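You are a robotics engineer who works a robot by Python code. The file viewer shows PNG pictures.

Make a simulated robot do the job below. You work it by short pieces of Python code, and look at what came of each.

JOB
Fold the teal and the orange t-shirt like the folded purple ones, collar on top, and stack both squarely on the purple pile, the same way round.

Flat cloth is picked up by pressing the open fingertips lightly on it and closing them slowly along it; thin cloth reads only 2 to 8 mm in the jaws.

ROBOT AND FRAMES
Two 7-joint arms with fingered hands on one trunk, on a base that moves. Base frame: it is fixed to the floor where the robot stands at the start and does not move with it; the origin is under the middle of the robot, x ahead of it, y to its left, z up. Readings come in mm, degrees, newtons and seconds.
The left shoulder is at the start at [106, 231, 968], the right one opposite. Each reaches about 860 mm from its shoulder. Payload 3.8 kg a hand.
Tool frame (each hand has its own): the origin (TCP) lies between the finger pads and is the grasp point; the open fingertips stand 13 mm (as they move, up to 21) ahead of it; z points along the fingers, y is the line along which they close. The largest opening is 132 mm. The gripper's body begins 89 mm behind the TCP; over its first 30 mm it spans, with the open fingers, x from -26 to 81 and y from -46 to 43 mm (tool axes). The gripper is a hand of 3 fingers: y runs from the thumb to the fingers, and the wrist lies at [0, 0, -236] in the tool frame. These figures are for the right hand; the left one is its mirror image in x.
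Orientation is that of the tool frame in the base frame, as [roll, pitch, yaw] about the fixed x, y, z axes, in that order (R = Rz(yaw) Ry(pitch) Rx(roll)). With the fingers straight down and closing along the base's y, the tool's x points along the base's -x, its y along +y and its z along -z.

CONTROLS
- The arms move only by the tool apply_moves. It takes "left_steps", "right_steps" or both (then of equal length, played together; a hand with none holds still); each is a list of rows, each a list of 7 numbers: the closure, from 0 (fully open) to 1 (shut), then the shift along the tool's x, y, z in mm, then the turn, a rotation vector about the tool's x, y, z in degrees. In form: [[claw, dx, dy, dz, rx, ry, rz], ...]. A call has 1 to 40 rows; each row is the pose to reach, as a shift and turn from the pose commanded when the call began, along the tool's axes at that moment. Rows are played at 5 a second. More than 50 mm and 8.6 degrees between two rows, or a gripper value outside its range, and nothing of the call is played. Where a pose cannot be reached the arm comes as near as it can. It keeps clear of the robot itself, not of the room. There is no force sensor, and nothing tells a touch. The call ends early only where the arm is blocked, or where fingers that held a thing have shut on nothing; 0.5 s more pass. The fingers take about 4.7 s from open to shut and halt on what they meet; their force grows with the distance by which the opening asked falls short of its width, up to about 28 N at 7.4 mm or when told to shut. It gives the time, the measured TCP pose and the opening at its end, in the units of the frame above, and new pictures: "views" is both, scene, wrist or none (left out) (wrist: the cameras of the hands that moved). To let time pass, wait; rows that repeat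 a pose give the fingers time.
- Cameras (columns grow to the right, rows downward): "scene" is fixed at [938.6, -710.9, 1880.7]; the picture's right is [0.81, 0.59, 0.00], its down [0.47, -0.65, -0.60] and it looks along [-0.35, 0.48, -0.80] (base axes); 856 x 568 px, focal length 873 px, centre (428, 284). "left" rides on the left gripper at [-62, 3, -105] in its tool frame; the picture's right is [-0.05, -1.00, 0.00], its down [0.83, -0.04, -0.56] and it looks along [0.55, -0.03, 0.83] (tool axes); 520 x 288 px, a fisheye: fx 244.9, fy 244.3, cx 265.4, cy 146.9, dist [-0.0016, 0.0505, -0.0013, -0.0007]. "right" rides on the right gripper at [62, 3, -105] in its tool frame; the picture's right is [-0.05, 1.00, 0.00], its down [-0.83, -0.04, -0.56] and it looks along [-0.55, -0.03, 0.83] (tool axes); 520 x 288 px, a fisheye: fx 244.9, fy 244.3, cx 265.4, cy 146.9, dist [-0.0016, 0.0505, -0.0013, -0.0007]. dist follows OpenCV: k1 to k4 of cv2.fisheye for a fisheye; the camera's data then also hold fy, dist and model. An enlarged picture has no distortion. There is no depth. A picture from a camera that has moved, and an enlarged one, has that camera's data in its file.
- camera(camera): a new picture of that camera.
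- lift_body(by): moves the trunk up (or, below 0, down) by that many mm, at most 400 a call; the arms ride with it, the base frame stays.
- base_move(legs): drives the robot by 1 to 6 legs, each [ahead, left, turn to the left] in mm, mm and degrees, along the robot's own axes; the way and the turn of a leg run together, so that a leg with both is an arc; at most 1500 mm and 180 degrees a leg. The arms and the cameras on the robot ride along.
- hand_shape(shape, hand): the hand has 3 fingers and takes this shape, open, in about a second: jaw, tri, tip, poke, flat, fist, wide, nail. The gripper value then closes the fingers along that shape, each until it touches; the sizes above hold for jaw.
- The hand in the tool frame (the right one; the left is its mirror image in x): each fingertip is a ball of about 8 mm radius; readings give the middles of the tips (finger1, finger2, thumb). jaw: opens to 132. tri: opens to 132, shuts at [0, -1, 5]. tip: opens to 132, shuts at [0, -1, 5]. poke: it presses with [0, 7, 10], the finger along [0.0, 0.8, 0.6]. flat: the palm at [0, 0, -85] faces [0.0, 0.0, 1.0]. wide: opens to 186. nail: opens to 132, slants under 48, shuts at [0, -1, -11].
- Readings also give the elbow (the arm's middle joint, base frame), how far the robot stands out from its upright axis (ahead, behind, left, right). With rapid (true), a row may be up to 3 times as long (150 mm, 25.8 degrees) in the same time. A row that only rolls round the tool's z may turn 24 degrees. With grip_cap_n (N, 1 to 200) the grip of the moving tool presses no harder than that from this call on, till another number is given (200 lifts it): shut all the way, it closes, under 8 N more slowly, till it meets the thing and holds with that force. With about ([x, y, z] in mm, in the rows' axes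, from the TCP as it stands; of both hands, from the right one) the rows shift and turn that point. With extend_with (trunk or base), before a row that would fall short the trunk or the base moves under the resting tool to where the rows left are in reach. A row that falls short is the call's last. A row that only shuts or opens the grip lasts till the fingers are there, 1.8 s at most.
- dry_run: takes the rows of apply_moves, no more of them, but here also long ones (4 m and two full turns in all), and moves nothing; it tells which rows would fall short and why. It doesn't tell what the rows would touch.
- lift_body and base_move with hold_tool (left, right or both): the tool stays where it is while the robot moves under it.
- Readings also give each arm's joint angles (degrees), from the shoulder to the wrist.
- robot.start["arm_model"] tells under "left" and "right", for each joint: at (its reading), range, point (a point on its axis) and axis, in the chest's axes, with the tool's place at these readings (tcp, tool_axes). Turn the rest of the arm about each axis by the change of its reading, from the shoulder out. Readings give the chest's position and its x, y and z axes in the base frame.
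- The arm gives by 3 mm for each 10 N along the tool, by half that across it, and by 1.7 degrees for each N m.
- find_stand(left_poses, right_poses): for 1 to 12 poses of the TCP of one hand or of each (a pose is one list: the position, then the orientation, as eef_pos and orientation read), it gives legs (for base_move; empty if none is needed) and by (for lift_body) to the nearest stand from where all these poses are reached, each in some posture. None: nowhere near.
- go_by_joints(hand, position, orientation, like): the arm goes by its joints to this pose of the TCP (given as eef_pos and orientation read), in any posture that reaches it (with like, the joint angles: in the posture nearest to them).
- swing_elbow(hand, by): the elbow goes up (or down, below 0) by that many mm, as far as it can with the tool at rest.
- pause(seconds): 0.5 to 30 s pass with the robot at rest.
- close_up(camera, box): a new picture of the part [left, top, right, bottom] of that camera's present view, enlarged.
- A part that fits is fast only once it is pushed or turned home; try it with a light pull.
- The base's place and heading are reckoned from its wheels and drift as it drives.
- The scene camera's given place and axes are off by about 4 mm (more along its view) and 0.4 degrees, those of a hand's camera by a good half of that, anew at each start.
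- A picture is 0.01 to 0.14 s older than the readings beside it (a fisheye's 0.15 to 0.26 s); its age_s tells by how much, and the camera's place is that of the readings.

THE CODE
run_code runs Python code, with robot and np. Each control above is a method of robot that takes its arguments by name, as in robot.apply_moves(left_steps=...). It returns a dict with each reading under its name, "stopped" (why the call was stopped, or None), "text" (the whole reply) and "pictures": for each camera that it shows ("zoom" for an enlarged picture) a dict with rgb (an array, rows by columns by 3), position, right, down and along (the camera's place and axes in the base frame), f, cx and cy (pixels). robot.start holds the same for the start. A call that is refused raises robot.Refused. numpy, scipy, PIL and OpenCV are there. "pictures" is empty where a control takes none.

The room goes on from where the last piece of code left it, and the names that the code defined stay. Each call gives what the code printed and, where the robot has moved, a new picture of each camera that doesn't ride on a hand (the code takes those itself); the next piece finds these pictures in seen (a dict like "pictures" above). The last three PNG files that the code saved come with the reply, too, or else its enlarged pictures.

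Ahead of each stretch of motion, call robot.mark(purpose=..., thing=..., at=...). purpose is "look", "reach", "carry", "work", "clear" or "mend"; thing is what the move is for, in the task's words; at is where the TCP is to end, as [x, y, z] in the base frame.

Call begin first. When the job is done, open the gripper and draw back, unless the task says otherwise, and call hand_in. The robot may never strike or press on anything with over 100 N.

Request:
begin()

```text
The code runs in /workdir/runs/start0.
clock: 0.0
left_eef_pos: [425.8, 108.9, 1093.0]
left_orientation: [-179.5, 0.0, -179.7]
left_opening: 131.9
left_shape: jaw
left_fingertips: [[-11.7, 74.6, 4.7], [12.0, 73.7, 5.0], [0.4, -74.8, 3.6]]
left_joint angles: [169.4, 60.7, -82.4, 85.1, -47.7, 114.6, -19.8]
left_elbow: [314.9, 348.9, 1186.2]
right_eef_pos: [332.3, -161.9, 1063.5]
right_orientation: [-180.0, -0.1, -179.8]
right_opening: 131.9
right_shape: jaw
right_fingertips: [[13.0, 74.3, 4.7], [-11.3, 72.7, 5.6], [0.0, -75.2, 3.8]]
right_joint angles: [164.0, 74.5, -67.5, 109.2, 140.5, -115.2, -4.4]
right_elbow: [295.0, -418.8, 1152.0]
trunk travel left (down, up): [-245.0, 237.0]
robot x, y, heading: [-0.5, 2.1, 0.3]
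stands out: [510.0, 300.0, 420.0, 490.0]
chest position: [64.7, -0.2, 950.3]
chest axes: [[0.8129, 0.0, -0.5825], [0.0, 1.0, 0.0], [0.5825, 0.0, 0.8129]]
at 0 s; pictures: scene
```

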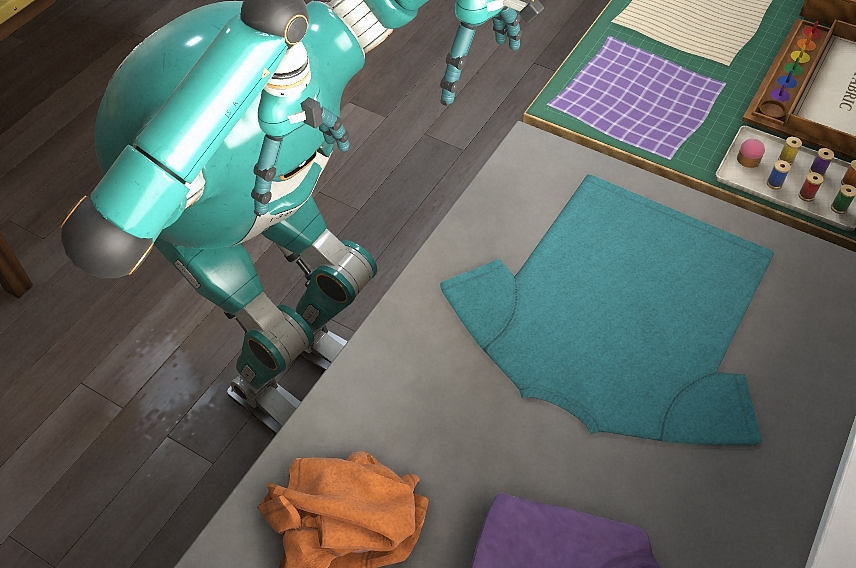

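```python
import json, os
from PIL import Image
s=robot.start
for k,v in s.items():
    if k not in('pictures',): print(k, v)
for k,p in s['pictures'].items():
    print(k,{a:b for a,b in p.items() if a!='rgb'})
l=robot.camera(camera='left'); r=robot.camera(camera='right')
for n,x in(('left',l),('right',r)):
    p=x['pictures'][n]; print({a:b for a,b in p.items() if a!='rgb'})
    Image.fromarray(p['rgb']).resize((1040,576),Image.LANCZOS).save(n+'.png')
Image.fromarray(s['pictures']['scene']['rgb']).resize((1712,1136),Image.LANCZOS).save('scene.png')
```

```text
stopped None
text clock: 0.0
left_eef_pos: [425.8, 108.9, 1093.0]
left_orientation: [-179.5, 0.0, -179.7]
left_opening: 131.9
left_shape: jaw
left_fingertips: [[-11.7, 74.6, 4.7], [12.0, 73.7, 5.0], [0.4, -74.8, 3.6]]
left_joint angles: [169.4, 60.7, -82.4, 85.1, -47.7, 114.6, -19.8]
left_elbow: [314.9, 348.9, 1186.2]
right_eef_pos: [332.3, -161.9, 1063.5]
right_orientation: [-180.0, -0.1, -179.8]
right_opening: 131.9
right_shape: jaw
right_fingertips: [[13.0, 74.3, 4.7], [-11.3, 72.7, 5.6], [0.0, -75.2, 3.8]]
right_joint angles: [164.0, 74.5, -67.5, 109.2, 140.5, -115.2, -4.4]
right_elbow: [295.0, -418.8, 1152.0]
trunk travel left (down, up): [-245.0, 237.0]
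robot x, y, heading: [-0.5, 2.1, 0.3]
stands out: [510.0, 300.0, 420.0, 490.0]
chest position: [64.7, -0.2, 950.3]
chest axes: [[0.8129, 0.0, -0.5825], [0.0, 1.0, 0.0], [0.5825, 0.0, 0.8129]]
clock 0.0
left_eef_pos [425.8, 108.9, 1093.0]
left_orientation [-179.5, 0.0, -179.7]
left_opening 131.9
left_shape jaw
left_fingertips [[-11.7, 74.6, 4.7], [12.0, 73.7, 5.0], [0.4, -74.8, 3.6]]
left_joint angles [169.4, 60.7, -82.4, 85.1, -47.7, 114.6, -19.8]
left_elbow [314.9, 348.9, 1186.2]
right_eef_pos [332.3, -161.9, 1063.5]
right_orientation [-180.0, -0.1, -179.8]
right_opening 131.9
right_shape jaw
right_fingertips [[13.0, 74.3, 4.7], [-11.3, 72.7, 5.6], [0.0, -75.2, 3.8]]
right_joint angles [164.0, 74.5, -67.5, 109.2, 140.5, -115.2, -4.4]
right_elbow [295.0, -418.8, 1152.0]
trunk travel left (down, up) [-245.0, 237.0]
robot x, y, heading [-0.5, 2.1, 0.3]
stands out [510.0, 300.0, 420.0, 490.0]
chest position [64.7, -0.2, 950.3]
chest axes [[0.8129, 0.0, -0.5825], [0.0, 1.0, 0.0], [0.5825, 0.0, 0.8129]]
arm_model {'left': {'at': [169.37, 60.72, -82.39, 85.12, -47.72, 114.6, -19.77], 'range': [[-66.0, 170.0], [-23.0, 147.0], [-147.0, 147.0], [2.0, 144.0], [-164.0, 164.0], [-115.0, 115.0], [-172.0, 172.0]], 'point': [[20.0, 173.9, 0.0], [23.8, 231.0, 38.6], [36.7, 274.2, 124.2], [66.7, 348.8, 337.1], [71.4, 283.2, 412.1], [72.8, 111.0, 518.4], [104.8, 110.6, 473.7]], 'axis': [[0.0, -0.9553, -0.2955], [-0.9829, -0.0545, 0.1762], [-0.1337, -0.4474, -0.8843], [0.991, -0.0642, -0.1174], [-0.0071, 0.8508, -0.5255], [0.7655, 0.3427, 0.5445], [-0.582, 0.0081, 0.8131]], 'slides': [False, False, False, False, False, False, False], 'tcp': [210.4, 109.1, 326.2], 'tool_axes': [[-0.8132, -0.0047, -0.582], [0.0009, 1.0, -0.0093], [0.582, -0.0081, -0.8131]]}, 'right': {'at': [163.97, 74.48, -67.48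, 109.16, 140.5, -115.24, -4.38], 'range': [[-66.0, 170.0], [-23.0, 147.0], [-147.0, 147.0], [2.0, 144.0], [-164.0, 164.0], [-115.0, 115.0], [-172.0, 172.0]], 'point': [[20.0, -173.9, 0.0], [25.6, -231.1, 38.2], [40.1, -294.0, 110.3], [69.2, -419.2, 298.1], [53.4, -344.4, 362.1], [14.1, -161.9, 440.2], [46.1, -161.9, 395.4]], 'axis': [[0.0, -0.9553, 0.2955], [0.9611, -0.0816, -0.2638], [0.1492, -0.6504, 0.7448], [-0.9768, -0.214, 0.0088], [-0.1941, 0.902, 0.3858], [0.8113, -0.0735, 0.58], [0.5816, 0.0004, -0.8135]], 'slides': [False, False, False, False, False, False, False], 'tcp': [151.6, -161.8, 247.9], 'tool_axes': [[-0.8135, -0.0029, -0.5816], [-0.0026, 1.0, -0.0014], [0.5816, 0.0004, -0.8135]]}}
scene {'position': array([ 938.6, -710.9, 1880.7]), 'right': array([0.8055, 0.5925, 0.    ]), 'down': array([ 0.4748, -0.6455, -0.5982]), 'along': array([-0.3545,  0.4819, -0.8013]), 'f': 873.0, 'cx': 428.0, 'cy': 284.0, 'age_s': 0.092}
right {'position': array([ 270.4, -158.7, 1168.5]), 'right': array([4.820e-02, 9.988e-01, 8.000e-04]), 'down': array([ 0.831 , -0.0406,  0.5548]), 'along': array([ 0.5541, -0.0261, -0.832 ]), 'f': 244.9, 'cx': 265.4, 'cy': 146.9, 'fy': 244.3, 'dist': array([-0.0016,  0.0505, -0.0013, -0.0007]), 'model': 'fisheye', 'age_s': 0.163}
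left {'position': array([ 487.6,  113.2, 1197.1]), 'right': array([ 0.0574, -0.9984,  0.0076]), 'down': array([-0.8305, -0.0435,  0.5553]), 'along': array([-0.554 , -0.0381, -0.8317]), 'f': 244.9, 'cx': 265.4, 'cy': 146.9, 'fy': 244.3, 'dist': array([-0.0016,  0.0505, -0.0013, -0.0007]), 'model': 'fisheye', 'age_s': 0.254}
{'position': array([ 487.6,  113.2, 1197.1]), 'right': array([ 0.0574, -0.9984,  0.0076]), 'down': array([-0.8305, -0.0435,  0.5553]), 'along': array([-0.554 , -0.0381, -0.8317]), 'f': 244.9, 'cx': 265.4, 'cy': 146.9, 'fy': 244.3, 'dist': array([-0.0016,  0.0505, -0.0013, -0.0007]), 'model': 'fisheye', 'age_s': 0.254}
{'position': array([ 270.4, -158.7, 1168.5]), 'right': array([4.820e-02, 9.988e-01, 8.000e-04]), 'down': array([ 0.831 , -0.0406,  0.5548]), 'along': array([ 0.5541, -0.0261, -0.832 ]), 'f': 244.9, 'cx': 265.4, 'cy': 146.9, 'fy': 244.3, 'dist': array([-0.0016,  0.0505, -0.0013, -0.0007]), 'model': 'fisheye', 'age_s': 0.163}
at 0 s; pictures: left.png, right.png, scene.png
```

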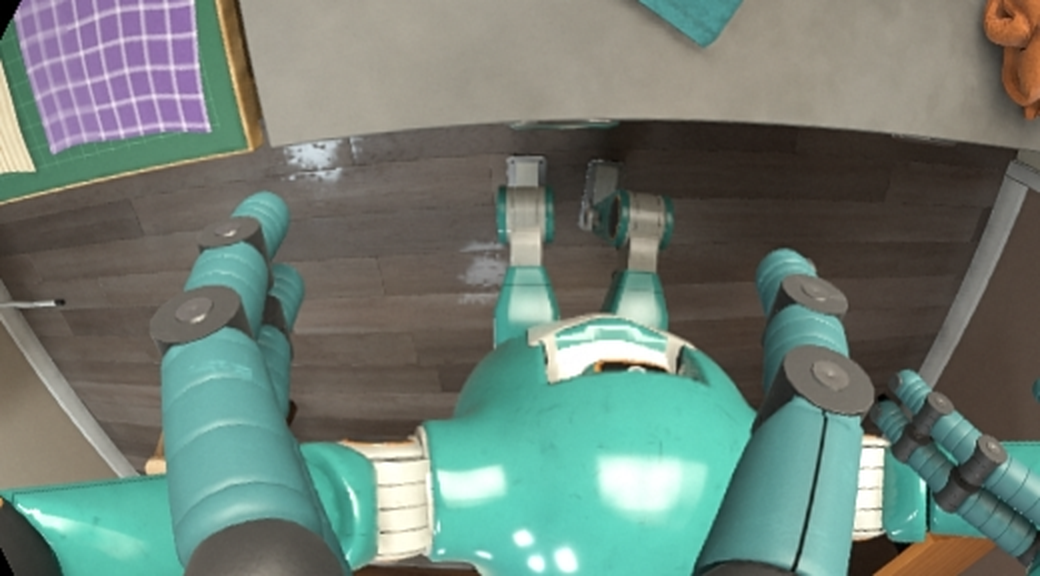

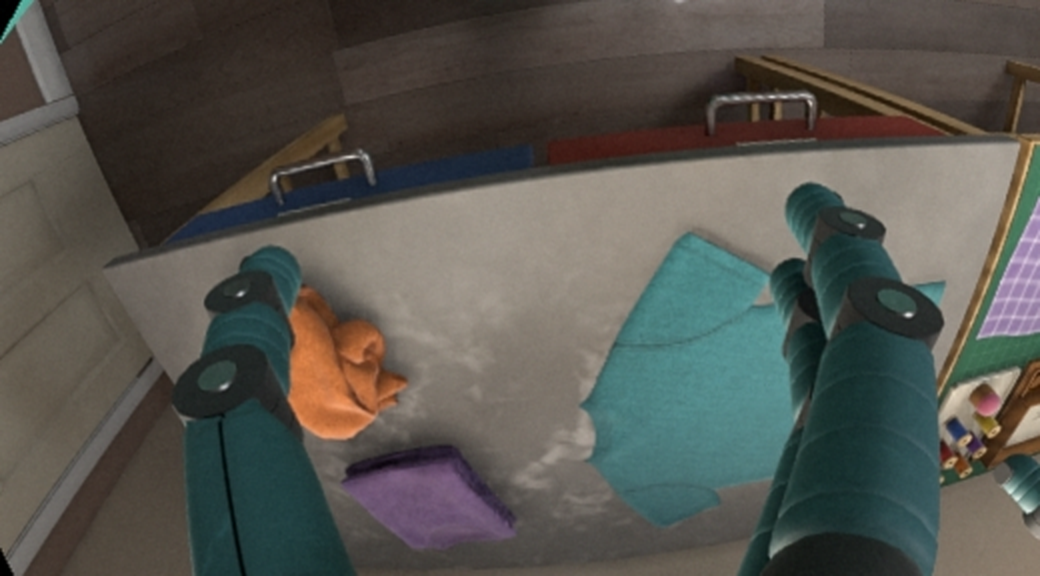

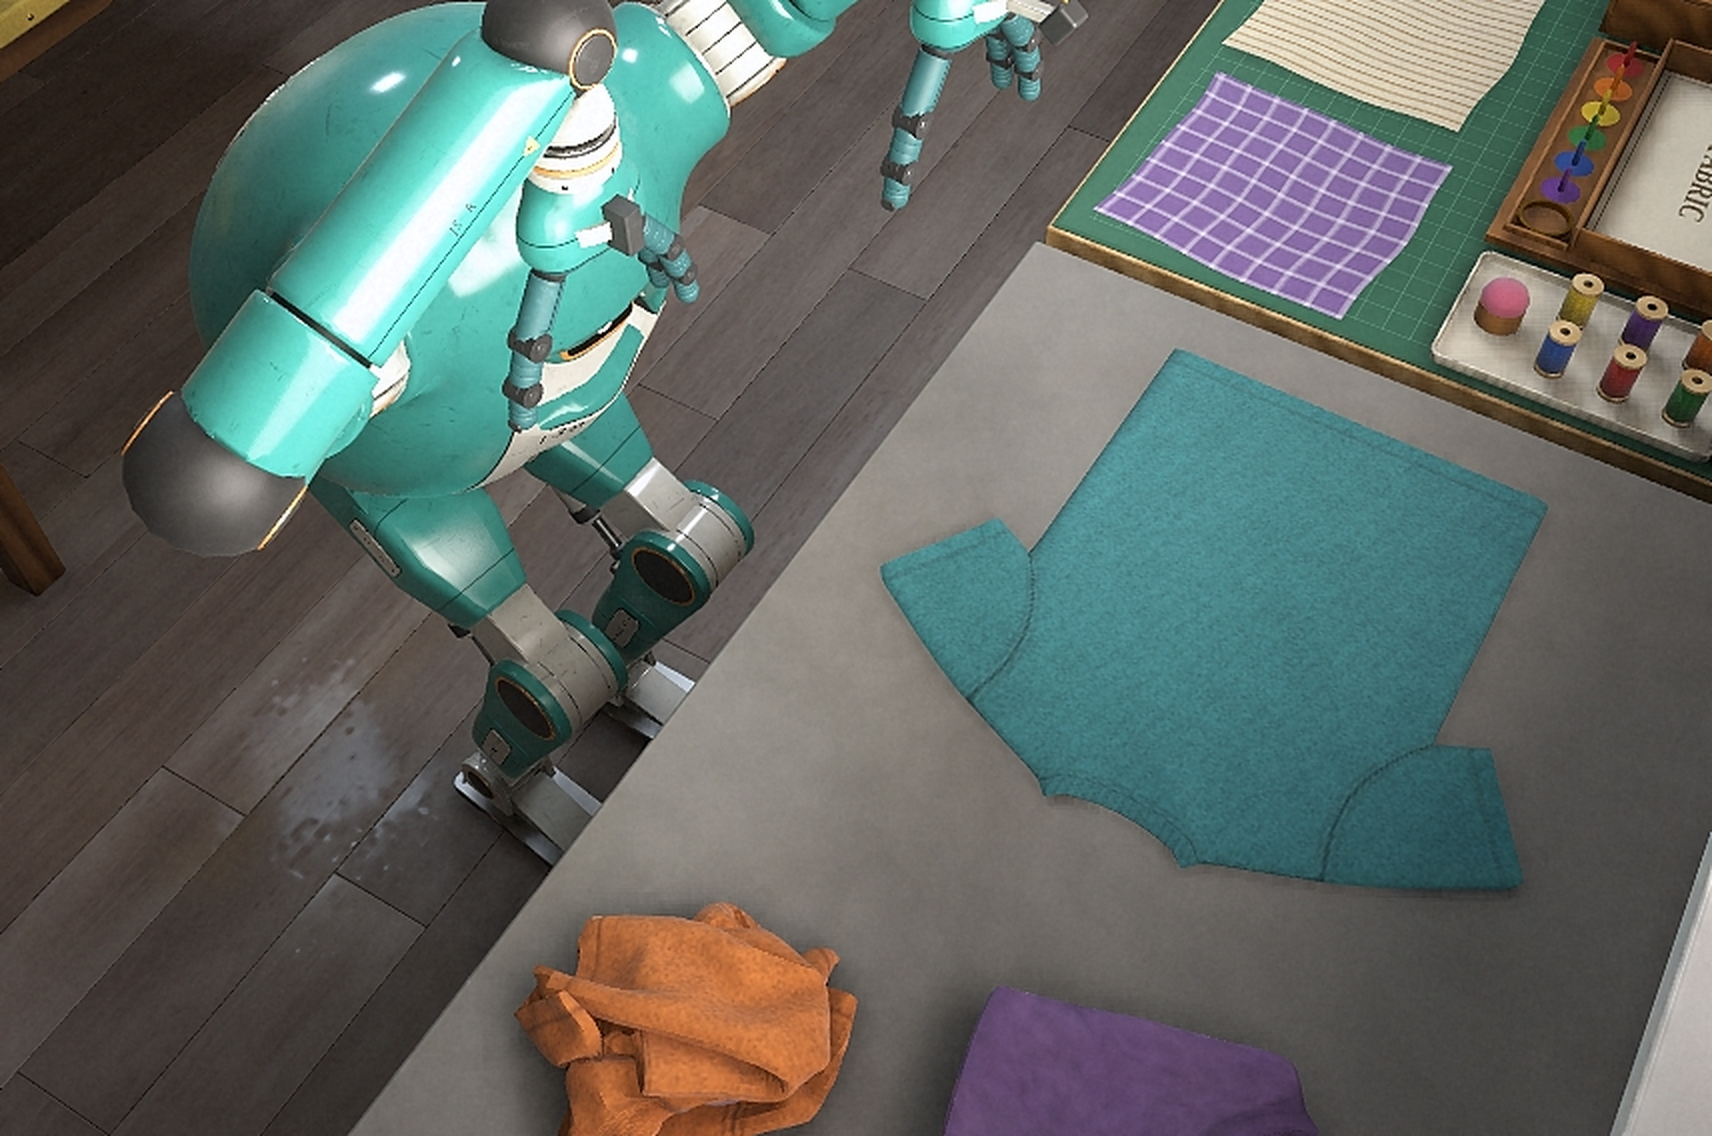

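```python
import cv2
from scipy.spatial.transform import Rotation as Rot
def ray(p,u,v):
    if p.get('model')=='fisheye':
        K=np.array([[p['f'],0,p['cx']],[0,p['fy'],p['cy']],[0,0,1.]])
        x,y=(u-p['cx'])/p['f'],(v-p['cy'])/p['fy']
        td=np.hypot(x,y); k=p['dist']; th=td
        for _ in range(30):
            f=th*(1+k[0]*th**2+k[1]*th**4+k[2]*th**6+k[3]*th**8)-td
            df=1+3*k[0]*th**2+5*k[1]*th**4+7*k[2]*th**6+9*k[3]*th**8
            th-=f/df
        c=np.array([np.sin(th)*x/max(td,1e-9),np.sin(th)*y/max(td,1e-9),np.cos(th)])
    else:
        c=np.array([(u-p['cx'])/p['f'],(v-p['cy'])/p.get('fy',p['f']),1.])
    d=c[0]*np.array(p['right'])+c[1]*np.array(p['down'])+c[2]*np.array(p['along'])
    return np.array(p['position'],float),d/np.linalg.norm(d)
def proj(p,P):
    P=np.asarray(P,float)-np.array(p['position'])
    x,y,z=P@np.array(p['right']),P@np.array(p['down']),P@np.array(p['along'])
    if p.get('model')=='fisheye':
        r=np.hypot(x,y); th=np.arctan2(r,z); k=p['dist']
        td=th*(1+k[0]*th**2+k[1]*th**4+k[2]*th**6+k[3]*th**8)
        td=np.where(th>1.5,10,td)
        r=np.maximum(r,1e-9)
        return p['cx']+p['f']*td*x/r,p['cy']+p['fy']*td*y/r
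    z=np.where(z<1,1e-3,z)
    return p['cx']+p['f']*x/z,p['cy']+p.get('fy',p['f'])*y/z
def onz(p,u,v,z):
    o,d=ray(p,u,v); return o+d*(z-o[2])/d[2]
def tri(*obs):
    A=np.zeros((3,3));b=np.zeros(3);R=[]
    for p,u,v in obs:
        o,d=ray(p,u,v);M=np.eye(3)-np.outer(d,d);A+=M;b+=M@o;R.append((o,M))
    X=np.linalg.solve(A,b)
    return X.round(1),[round(float(np.linalg.norm(M@(X-o))),1) for o,M in R]
S0=s['pictures']['scene'];L0=l['pictures']['left'];R0=r['pictures']['right']
print(tri((S0,440.5,285),(R0,344.5,116),(L0,351.5,23)))
print(tri((S0,440.5,285),(R0,344.5,116)))
print(tri((S0,440.5,285),(L0,351.5,23)))
print('table corner',tri((S0,520,120.5),(R0,510,70.5),(L0,134,73)))
print('collar',tri((S0,523,397),(R0,289.5,203.5)),tri((S0,593,433),(R0,293,229)))
print('far sleeve',tri((S0,761,442),(R0,332.5,263)),tri((S0,745,374),(R0,360,251)))
print('purple',tri((S0,499,493),(R0,228,223)),tri((S0,648,528),(R0,257,260)))
```

```text
(array([467.9, -32.7, 781.5]), [6.0, 8.5, 3.5])
(array([467.3, -28.7, 775.9]), [6.7, 6.7])
(array([468.5, -37.6, 778.2]), [0.7, 0.7])
table corner (array([360.5, 358.2, 777.6]), [4.4, 9.6, 5.3])
collar (array([ 682.9, -127.5,  782.8]), [4.8, 4.8]) (array([ 791.1, -115. ,  776.1]), [4.1, 4.1])
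far sleeve (array([986.4,  15.8, 779.3]), [9.2, 9.2]) (array([922.1,  96.3, 785.1]), [5.4, 5.4])
purple (array([ 737.9, -275.3,  793. ]), [3.2, 3.2]) (array([ 916.5, -211.2,  799. ]), [3.6, 3.6])
at 0 s; pictures: none, as the robot has not moved
```

```python
ZT=778.
from PIL import ImageDraw
def ortho(p,z=ZT,xr=(300,1150),yr=(-850,400),sc=1.2,grid=100,name=None,pts=None):
    # picture: up=+x, left=+y
    W=int((yr[1]-yr[0])*sc);H=int((xr[1]-xr[0])*sc)
    jj,ii=np.meshgrid(np.arange(W),np.arange(H))
    P=np.stack([xr[1]-ii/sc,yr[1]-jj/sc,np.full(ii.shape,z)],-1)
    u,v=proj(p,P)
    im=cv2.remap(p['rgb'],u.astype(np.float32),v.astype(np.float32),cv2.INTER_CUBIC)
    I=Image.fromarray(im).convert('RGB')
    if grid:
        d=ImageDraw.Draw(I,'RGBA')
        for x in range(int(np.ceil(xr[0]/grid)*grid),int(xr[1])+1,grid):
            d.line([(0,(xr[1]-x)*sc),(W,(xr[1]-x)*sc)],fill=(255,255,255,60)); d.text((2,(xr[1]-x)*sc-11),str(x),fill=(255,255,0,255))
        for y in range(int(np.ceil(yr[0]/grid)*grid),int(yr[1])+1,grid):
            d.line([((yr[1]-y)*sc,0),((yr[1]-y)*sc,H)],fill=(255,255,255,60)); d.text(((yr[1]-y)*sc+2,2),str(y),fill=(255,255,0,255))
        for q in (pts if pts is not None else []):
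            a,b=(yr[1]-q[1])*sc,(xr[1]-q[0])*sc; d.ellipse([a-3,b-3,a+3,b+3],outline=(255,0,0,255))
    if name: I.save(name)
    return I
ortho(S0,name='o1.png');ortho(R0,name='o2.png')
z=robot.close_up(camera='right',box=[160,205,270,285]); zp=z['pictures']['zoom']; print(zp['rgb'].shape,{a:b for a,b in zp.items() if a!='rgb'})
Image.fromarray(zp['rgb']).save('z.png')
```

```text
(520, 520, 3) {'position': array([ 270.4, -158.7, 1168.5]), 'right': array([4.820e-02, 9.988e-01, 8.000e-04]), 'down': array([ 0.831 , -0.0406,  0.5548]), 'along': array([ 0.5541, -0.0261, -0.832 ]), 'f': 974.5, 'cx': 499.6, 'cy': -186.5, 'age_s': 0.163}
at 0 s; pictures: o1.png, o2.png, z.png
```

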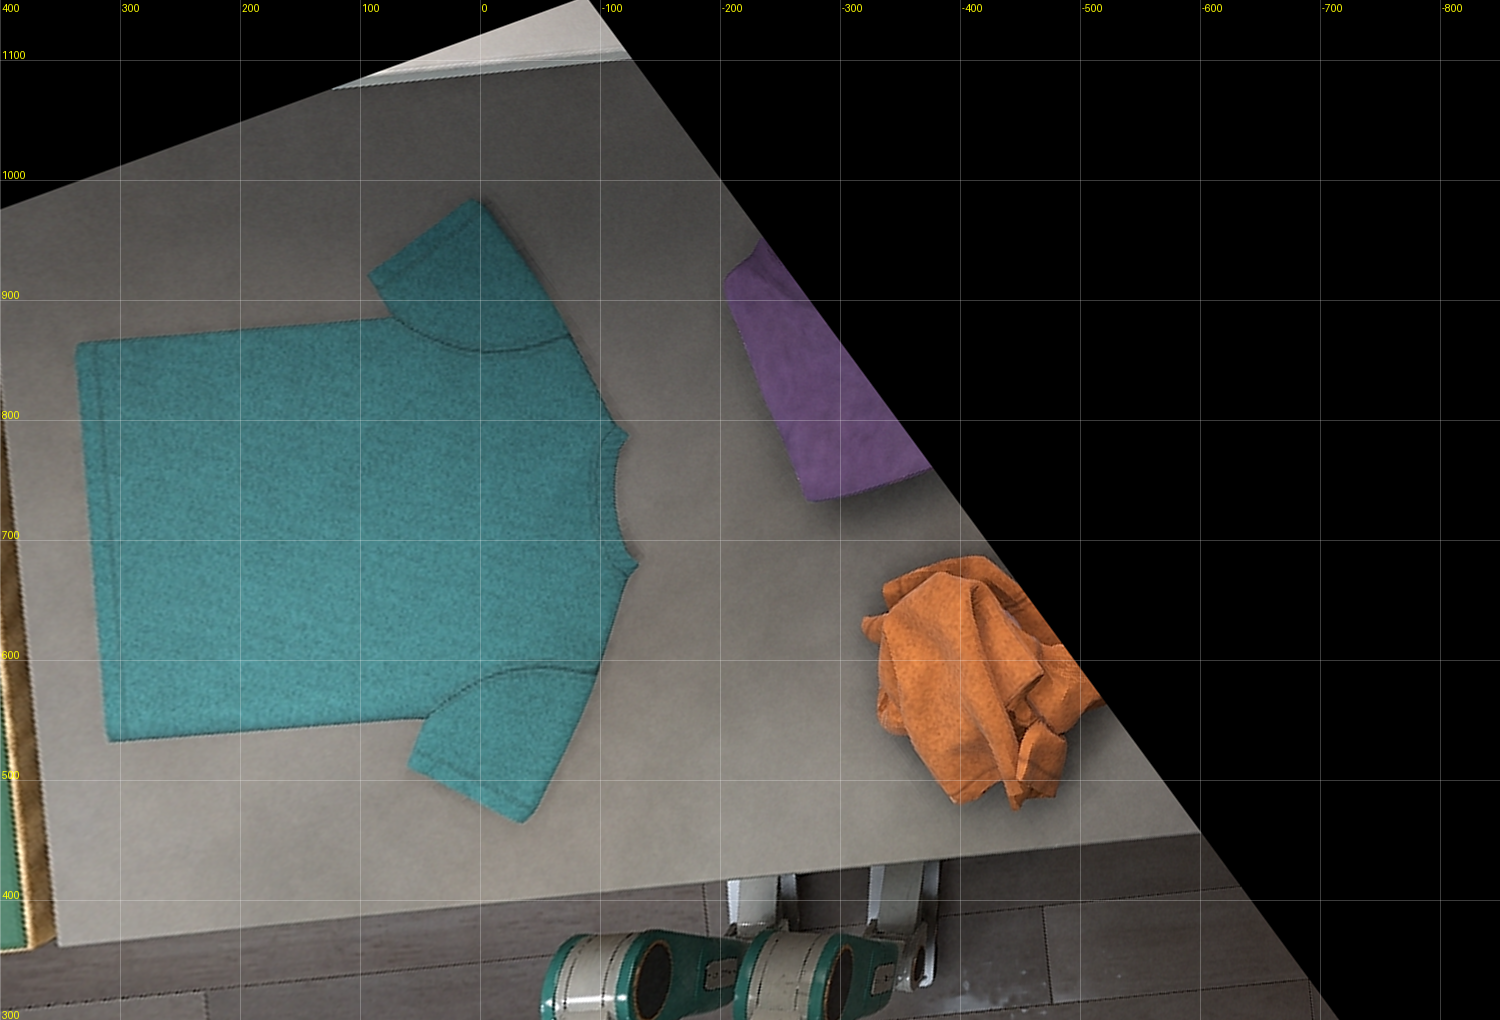

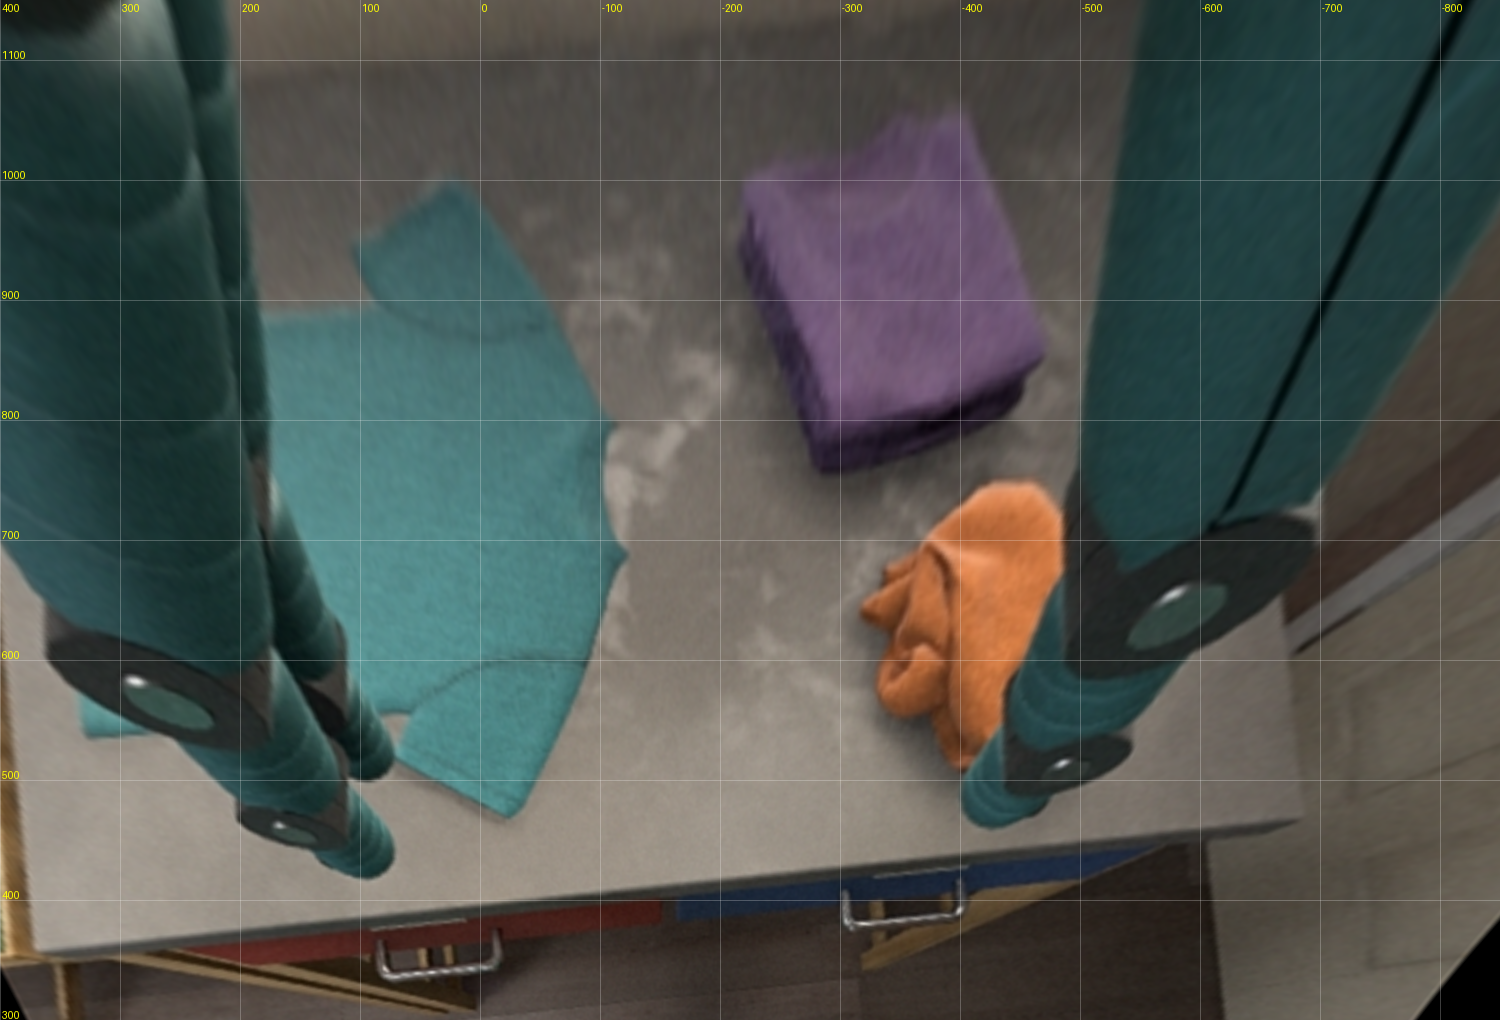

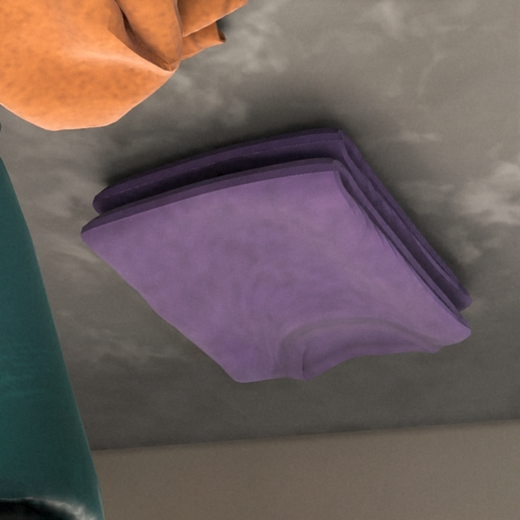

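```python
def zoom(cam,box,name=None,k=2):
    z=robot.close_up(camera=cam,box=[int(b) for b in box]); zp=z['pictures']['zoom']
    if name:
        I=Image.fromarray(zp['rgb']); I.resize((int(I.width*k),int(I.height*k)),Image.LANCZOS).save(name)
    return zp
Zp=zoom('right',[170,210,262,285],'z1.png',2)
Zs=zoom('scene',[460,470,680,568],'z2.png',2)
Zo=zoom('scene',[245,435,445,568],'z3.png',1.5)
for q in(Zp,Zs,Zo):print(q['rgb'].shape,q['f'])
```

```text
(520, 520, 3) 1169.6
(568, 856, 3) 3396.7
(568, 856, 3) 3728.2
at 0 s; pictures: z1.png, z2.png, z3.png
```

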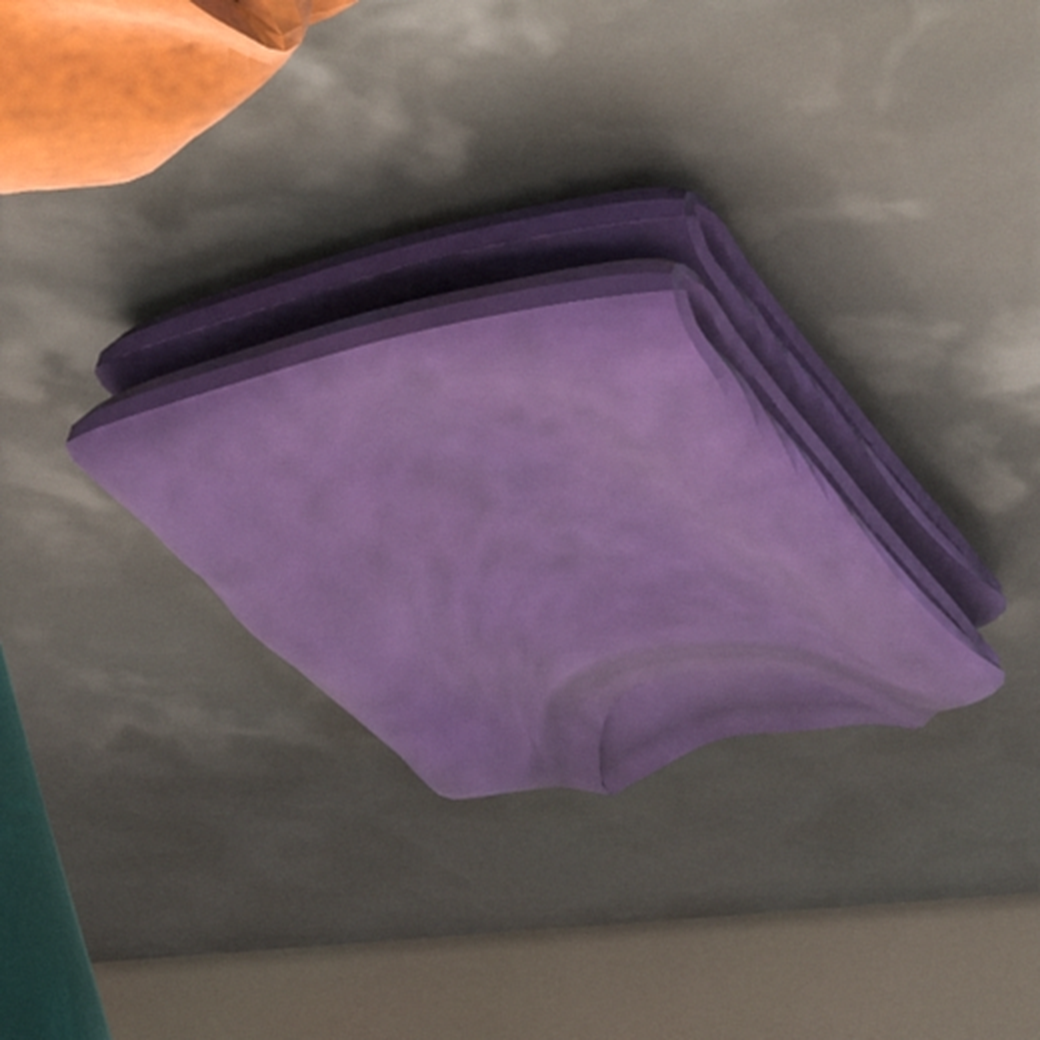

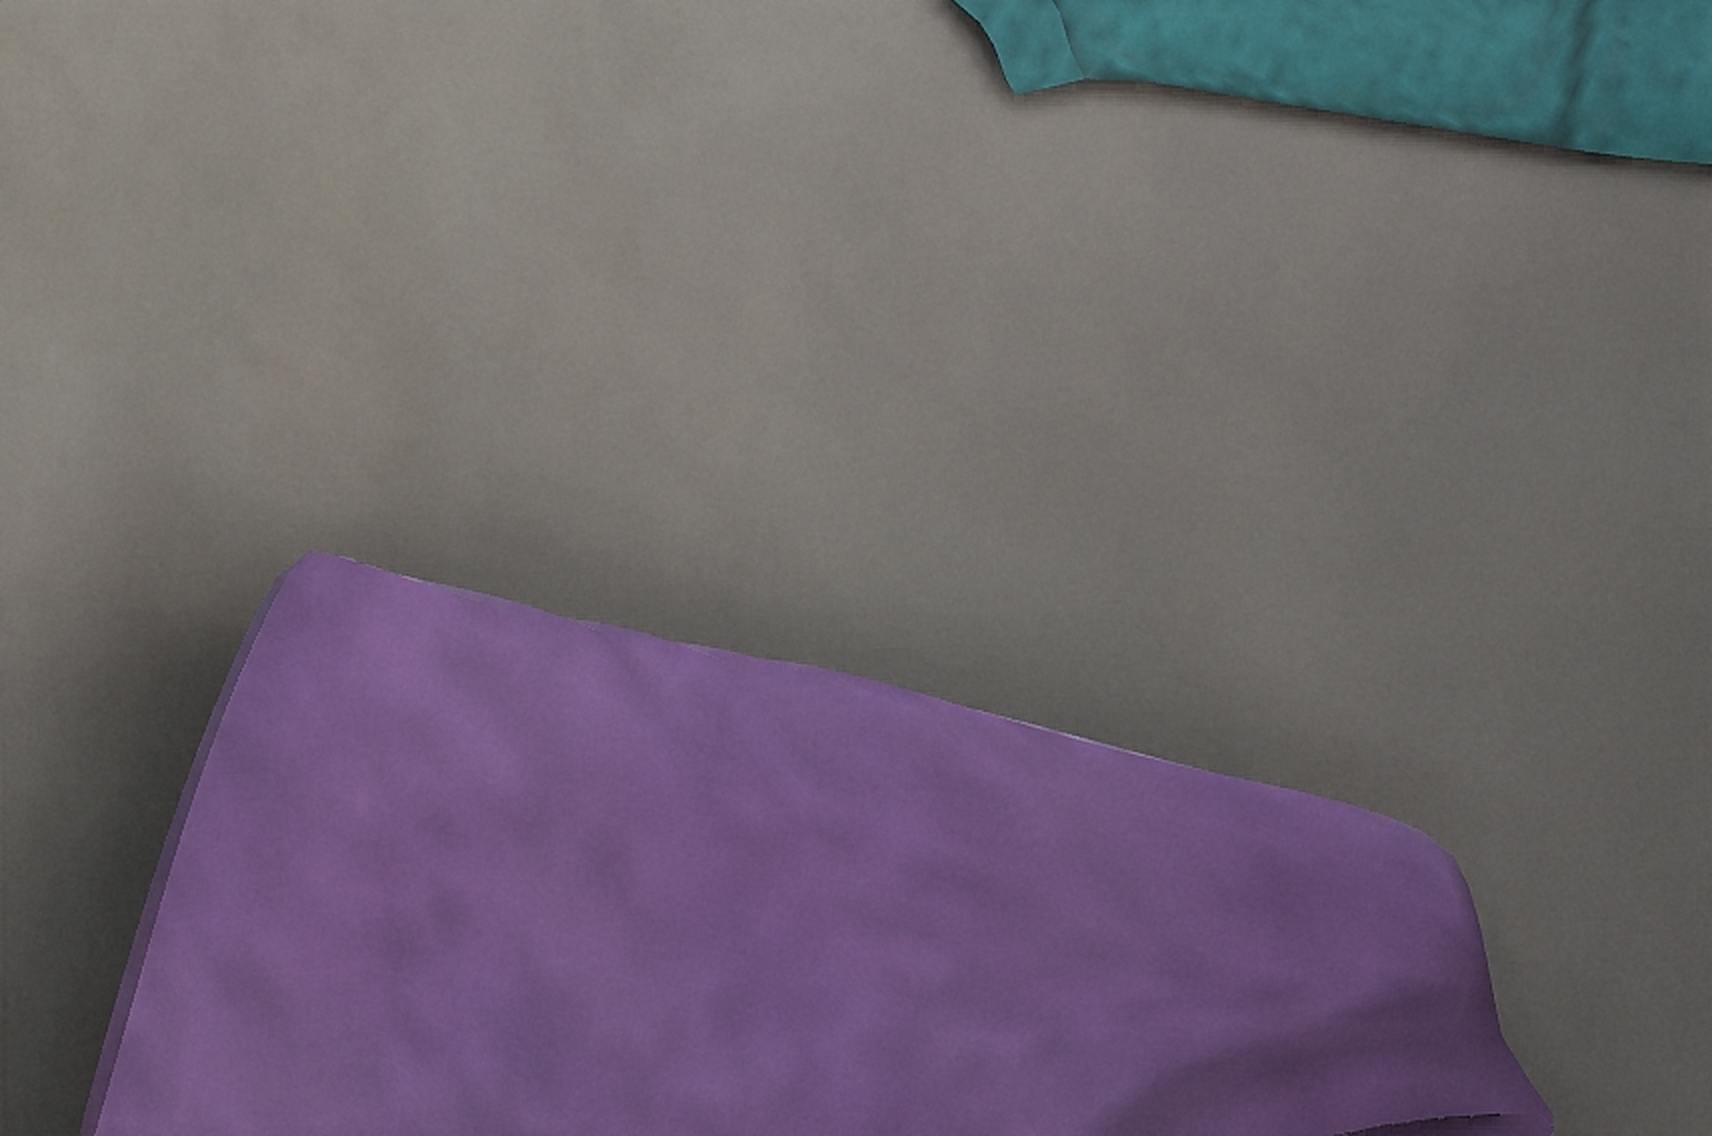

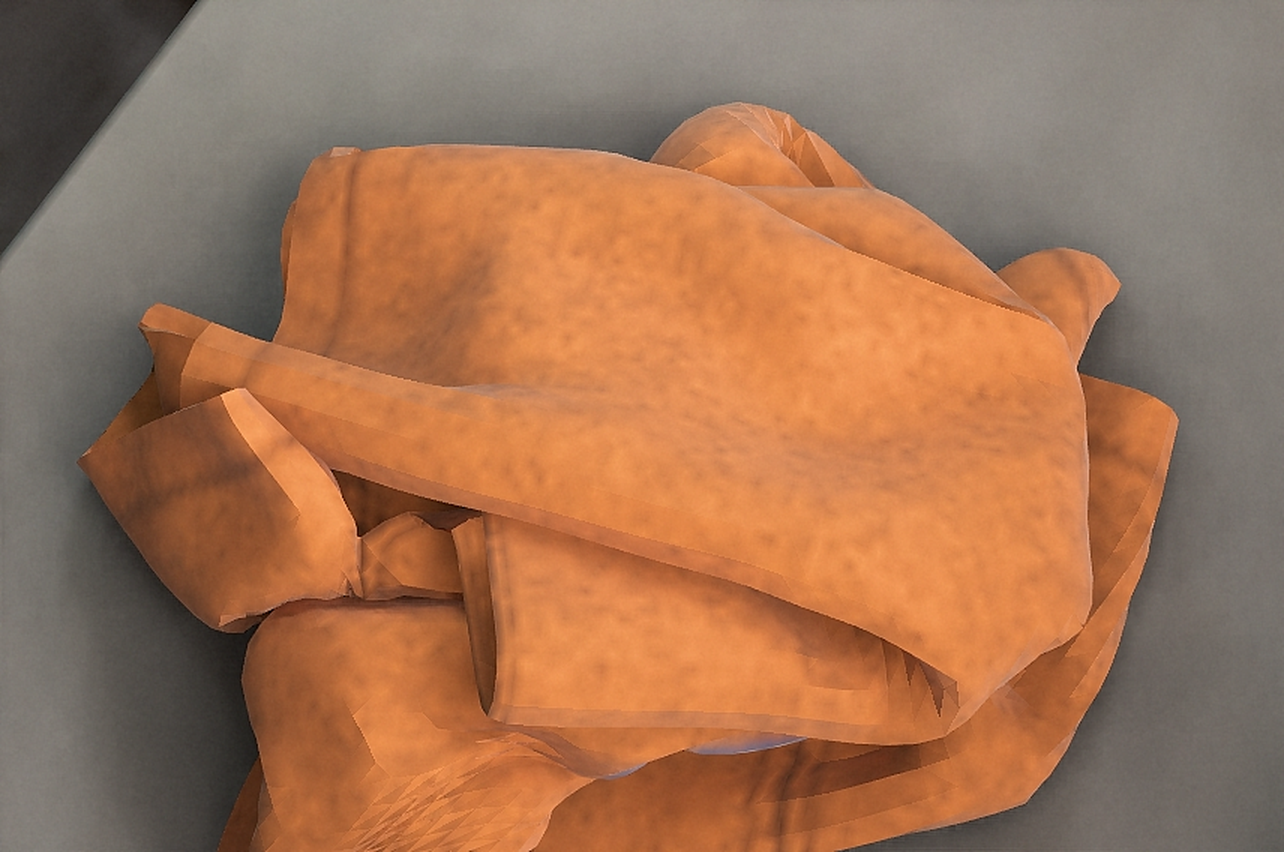

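```python
def RM(o): return Rot.from_euler('xyz',o,degrees=True).as_matrix()
def tips(st,h): return np.array(st[h+'_eef_pos'])+np.array(st[h+'_fingertips'])@RM(st[h+'_orientation']).T
def markpic(p,P,name,k=1.5,rad=8):
    I=Image.fromarray(p['rgb']);I=I.resize((int(I.width*k),int(I.height*k)),Image.LANCZOS);d=ImageDraw.Draw(I)
    for q in P:
        u,v=proj(p,q); rr=rad*p['f']/((np.array(q)-p['position'])@p['along'])*k
        d.ellipse([u*k-rr,v*k-rr,u*k+rr,v*k+rr],outline=(255,0,0))
    I.save(name)
Z1=zoom('scene',[230,110,380,225]);markpic(Z1,tips(s,'right'),'z1.png')
Z2=zoom('scene',[410,10,560,115]);markpic(Z2,tips(s,'left'),'z2.png')
print('pile',tri((Zp,341.5,146),(Zs,157.5,276)),tri((Zp,501,340),(Zs,722,422)),tri((Zp,462.5,361),(Zs,776,557)))
for nm,(u,v) in dict(nl=(683,292),fl=(1003,680),nr=(68,440),fr=(445,797),cl=(925,722),cr=(607,793)).items():
    print(nm,onz(Zp,u/2,v/2,815).round(),onz(Zp,u/2,v/2,808).round())
for nm,(u,v) in dict(nl=(690,192),fl=(1005,600),nr=(100,362)).items():
    print('low',nm,onz(Zp,u/2,v/2,783).round())
for kw in [dict(right_poses=[[950,20,790,180,0,180]],left_poses=[[860,320,790,180,0,180]]),
           dict(right_poses=[[950,20,790,180,30,180]],left_poses=[[860,320,790,180,30,180]]),
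           dict(right_poses=[[950,20,790,180,-30,180]],left_poses=[[860,320,790,180,-30,180]]),
           dict(right_poses=[[500,0,790,180,0,180]],left_poses=[[540,300,790,180,0,180]])]:
    print(kw,RM(kw['right_poses'][0][3:])[:,2].round(2),robot.find_stand(**kw)['text'])
```

```text
pile (array([ 744.5, -280.1,  815.2]), [6.1, 6.1]) (array([ 918.5, -214.4,  816.6]), [5.6, 5.6]) (array([ 953.4, -239.8,  809.2]), [6.1, 6.1])
nl [ 750. -275.  815.] [ 759. -278.  808.]
fl [ 927. -210.  815.] [ 940. -211.  808.]
nr [ 802. -440.  815.] [ 812. -446.  808.]
fr [ 984. -380.  815.] [ 998. -384.  808.]
cl [ 948. -234.  815.] [ 962. -235.  808.]
cr [ 984. -331.  815.] [ 998. -335.  808.]
low nl [ 753. -279.  783.]
low fl [ 942. -211.  783.]
low nr [ 815. -447.  783.]
{'right_poses': [[950, 20, 790, 180, 0, 180]], 'left_poses': [[860, 320, 790, 180, 0, 180]]} [ 0.  0. -1.] legs: [[300.0, 0.0, 0.0], [0.0, 0.0, 15.0]]
by: 100.0
{'right_poses': [[950, 20, 790, 180, 30, 180]], 'left_poses': [[860, 320, 790, 180, 30, 180]]} [ 0.5   0.   -0.87] legs: [[300.0, 0.0, 0.0], [0.0, 0.0, 15.0]]
by: 100.0
{'right_poses': [[950, 20, 790, 180, -30, 180]], 'left_poses': [[860, 320, 790, 180, -30, 180]]} [-0.5   0.   -0.87] legs: None
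by: None
{'right_poses': [[500, 0, 790, 180, 0, 180]], 'left_poses': [[540, 300, 790, 180, 0, 180]]} [ 0.  0. -1.] legs: []
by: 0.0
at 0 s; pictures: scene, z1.png, z2.png
```

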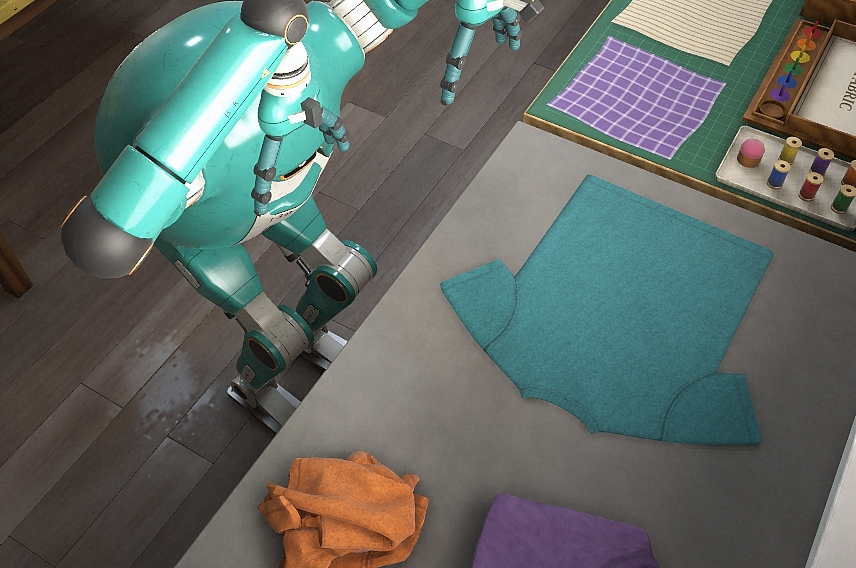

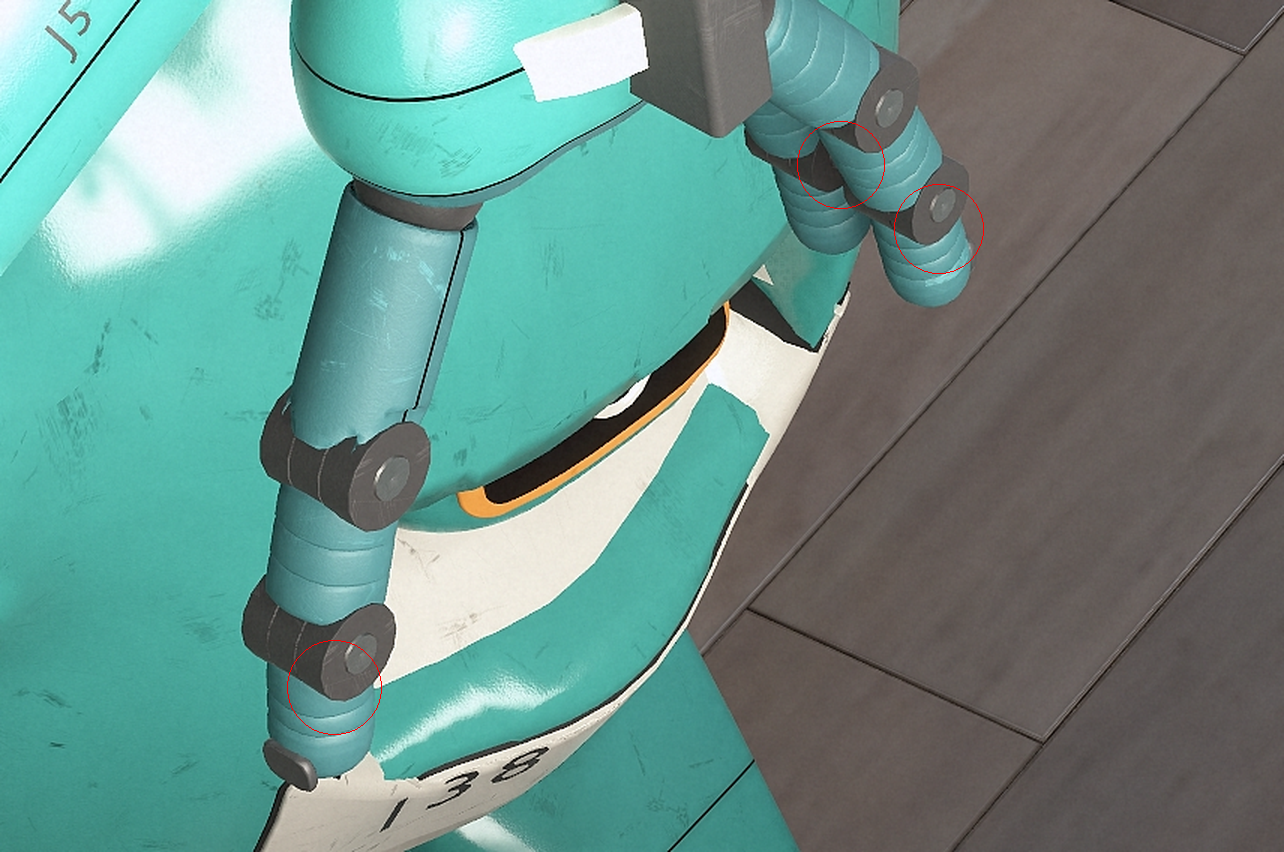

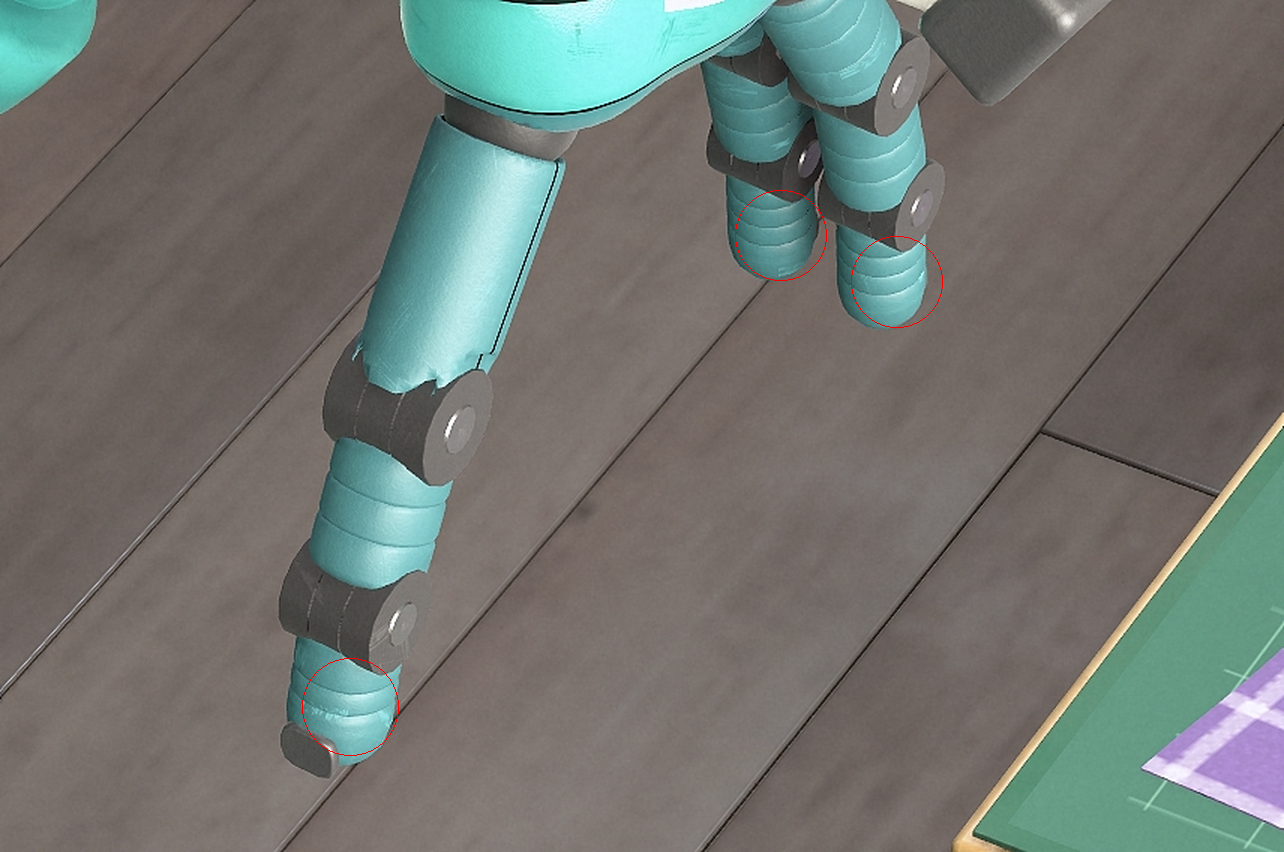

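```python
Zl=zoom('left',[200,40,400,240],'z1.png',2)
Zb=zoom('scene',[130,100,480,440],'z2.png',1.6)
Zr=zoom('right',[40,10,300,150],'z3.png',2)
print(Zl['rgb'].shape,Zb['rgb'].shape)
print(robot.dry_run(right_steps=[[0,-300,0,250,0,0,0]])['text'])
```

```text
(520, 520, 3) (568, 856, 3)
every row is in reach
right fingertips at the last pose, as now bent (base frame): [[620.0, -87.0, 808.0], [644.0, -87.0, 808.0], [632.0, -236.0, 809.0]]
at 0 s; pictures: scene, z1.png, z2.png, z3.png
```

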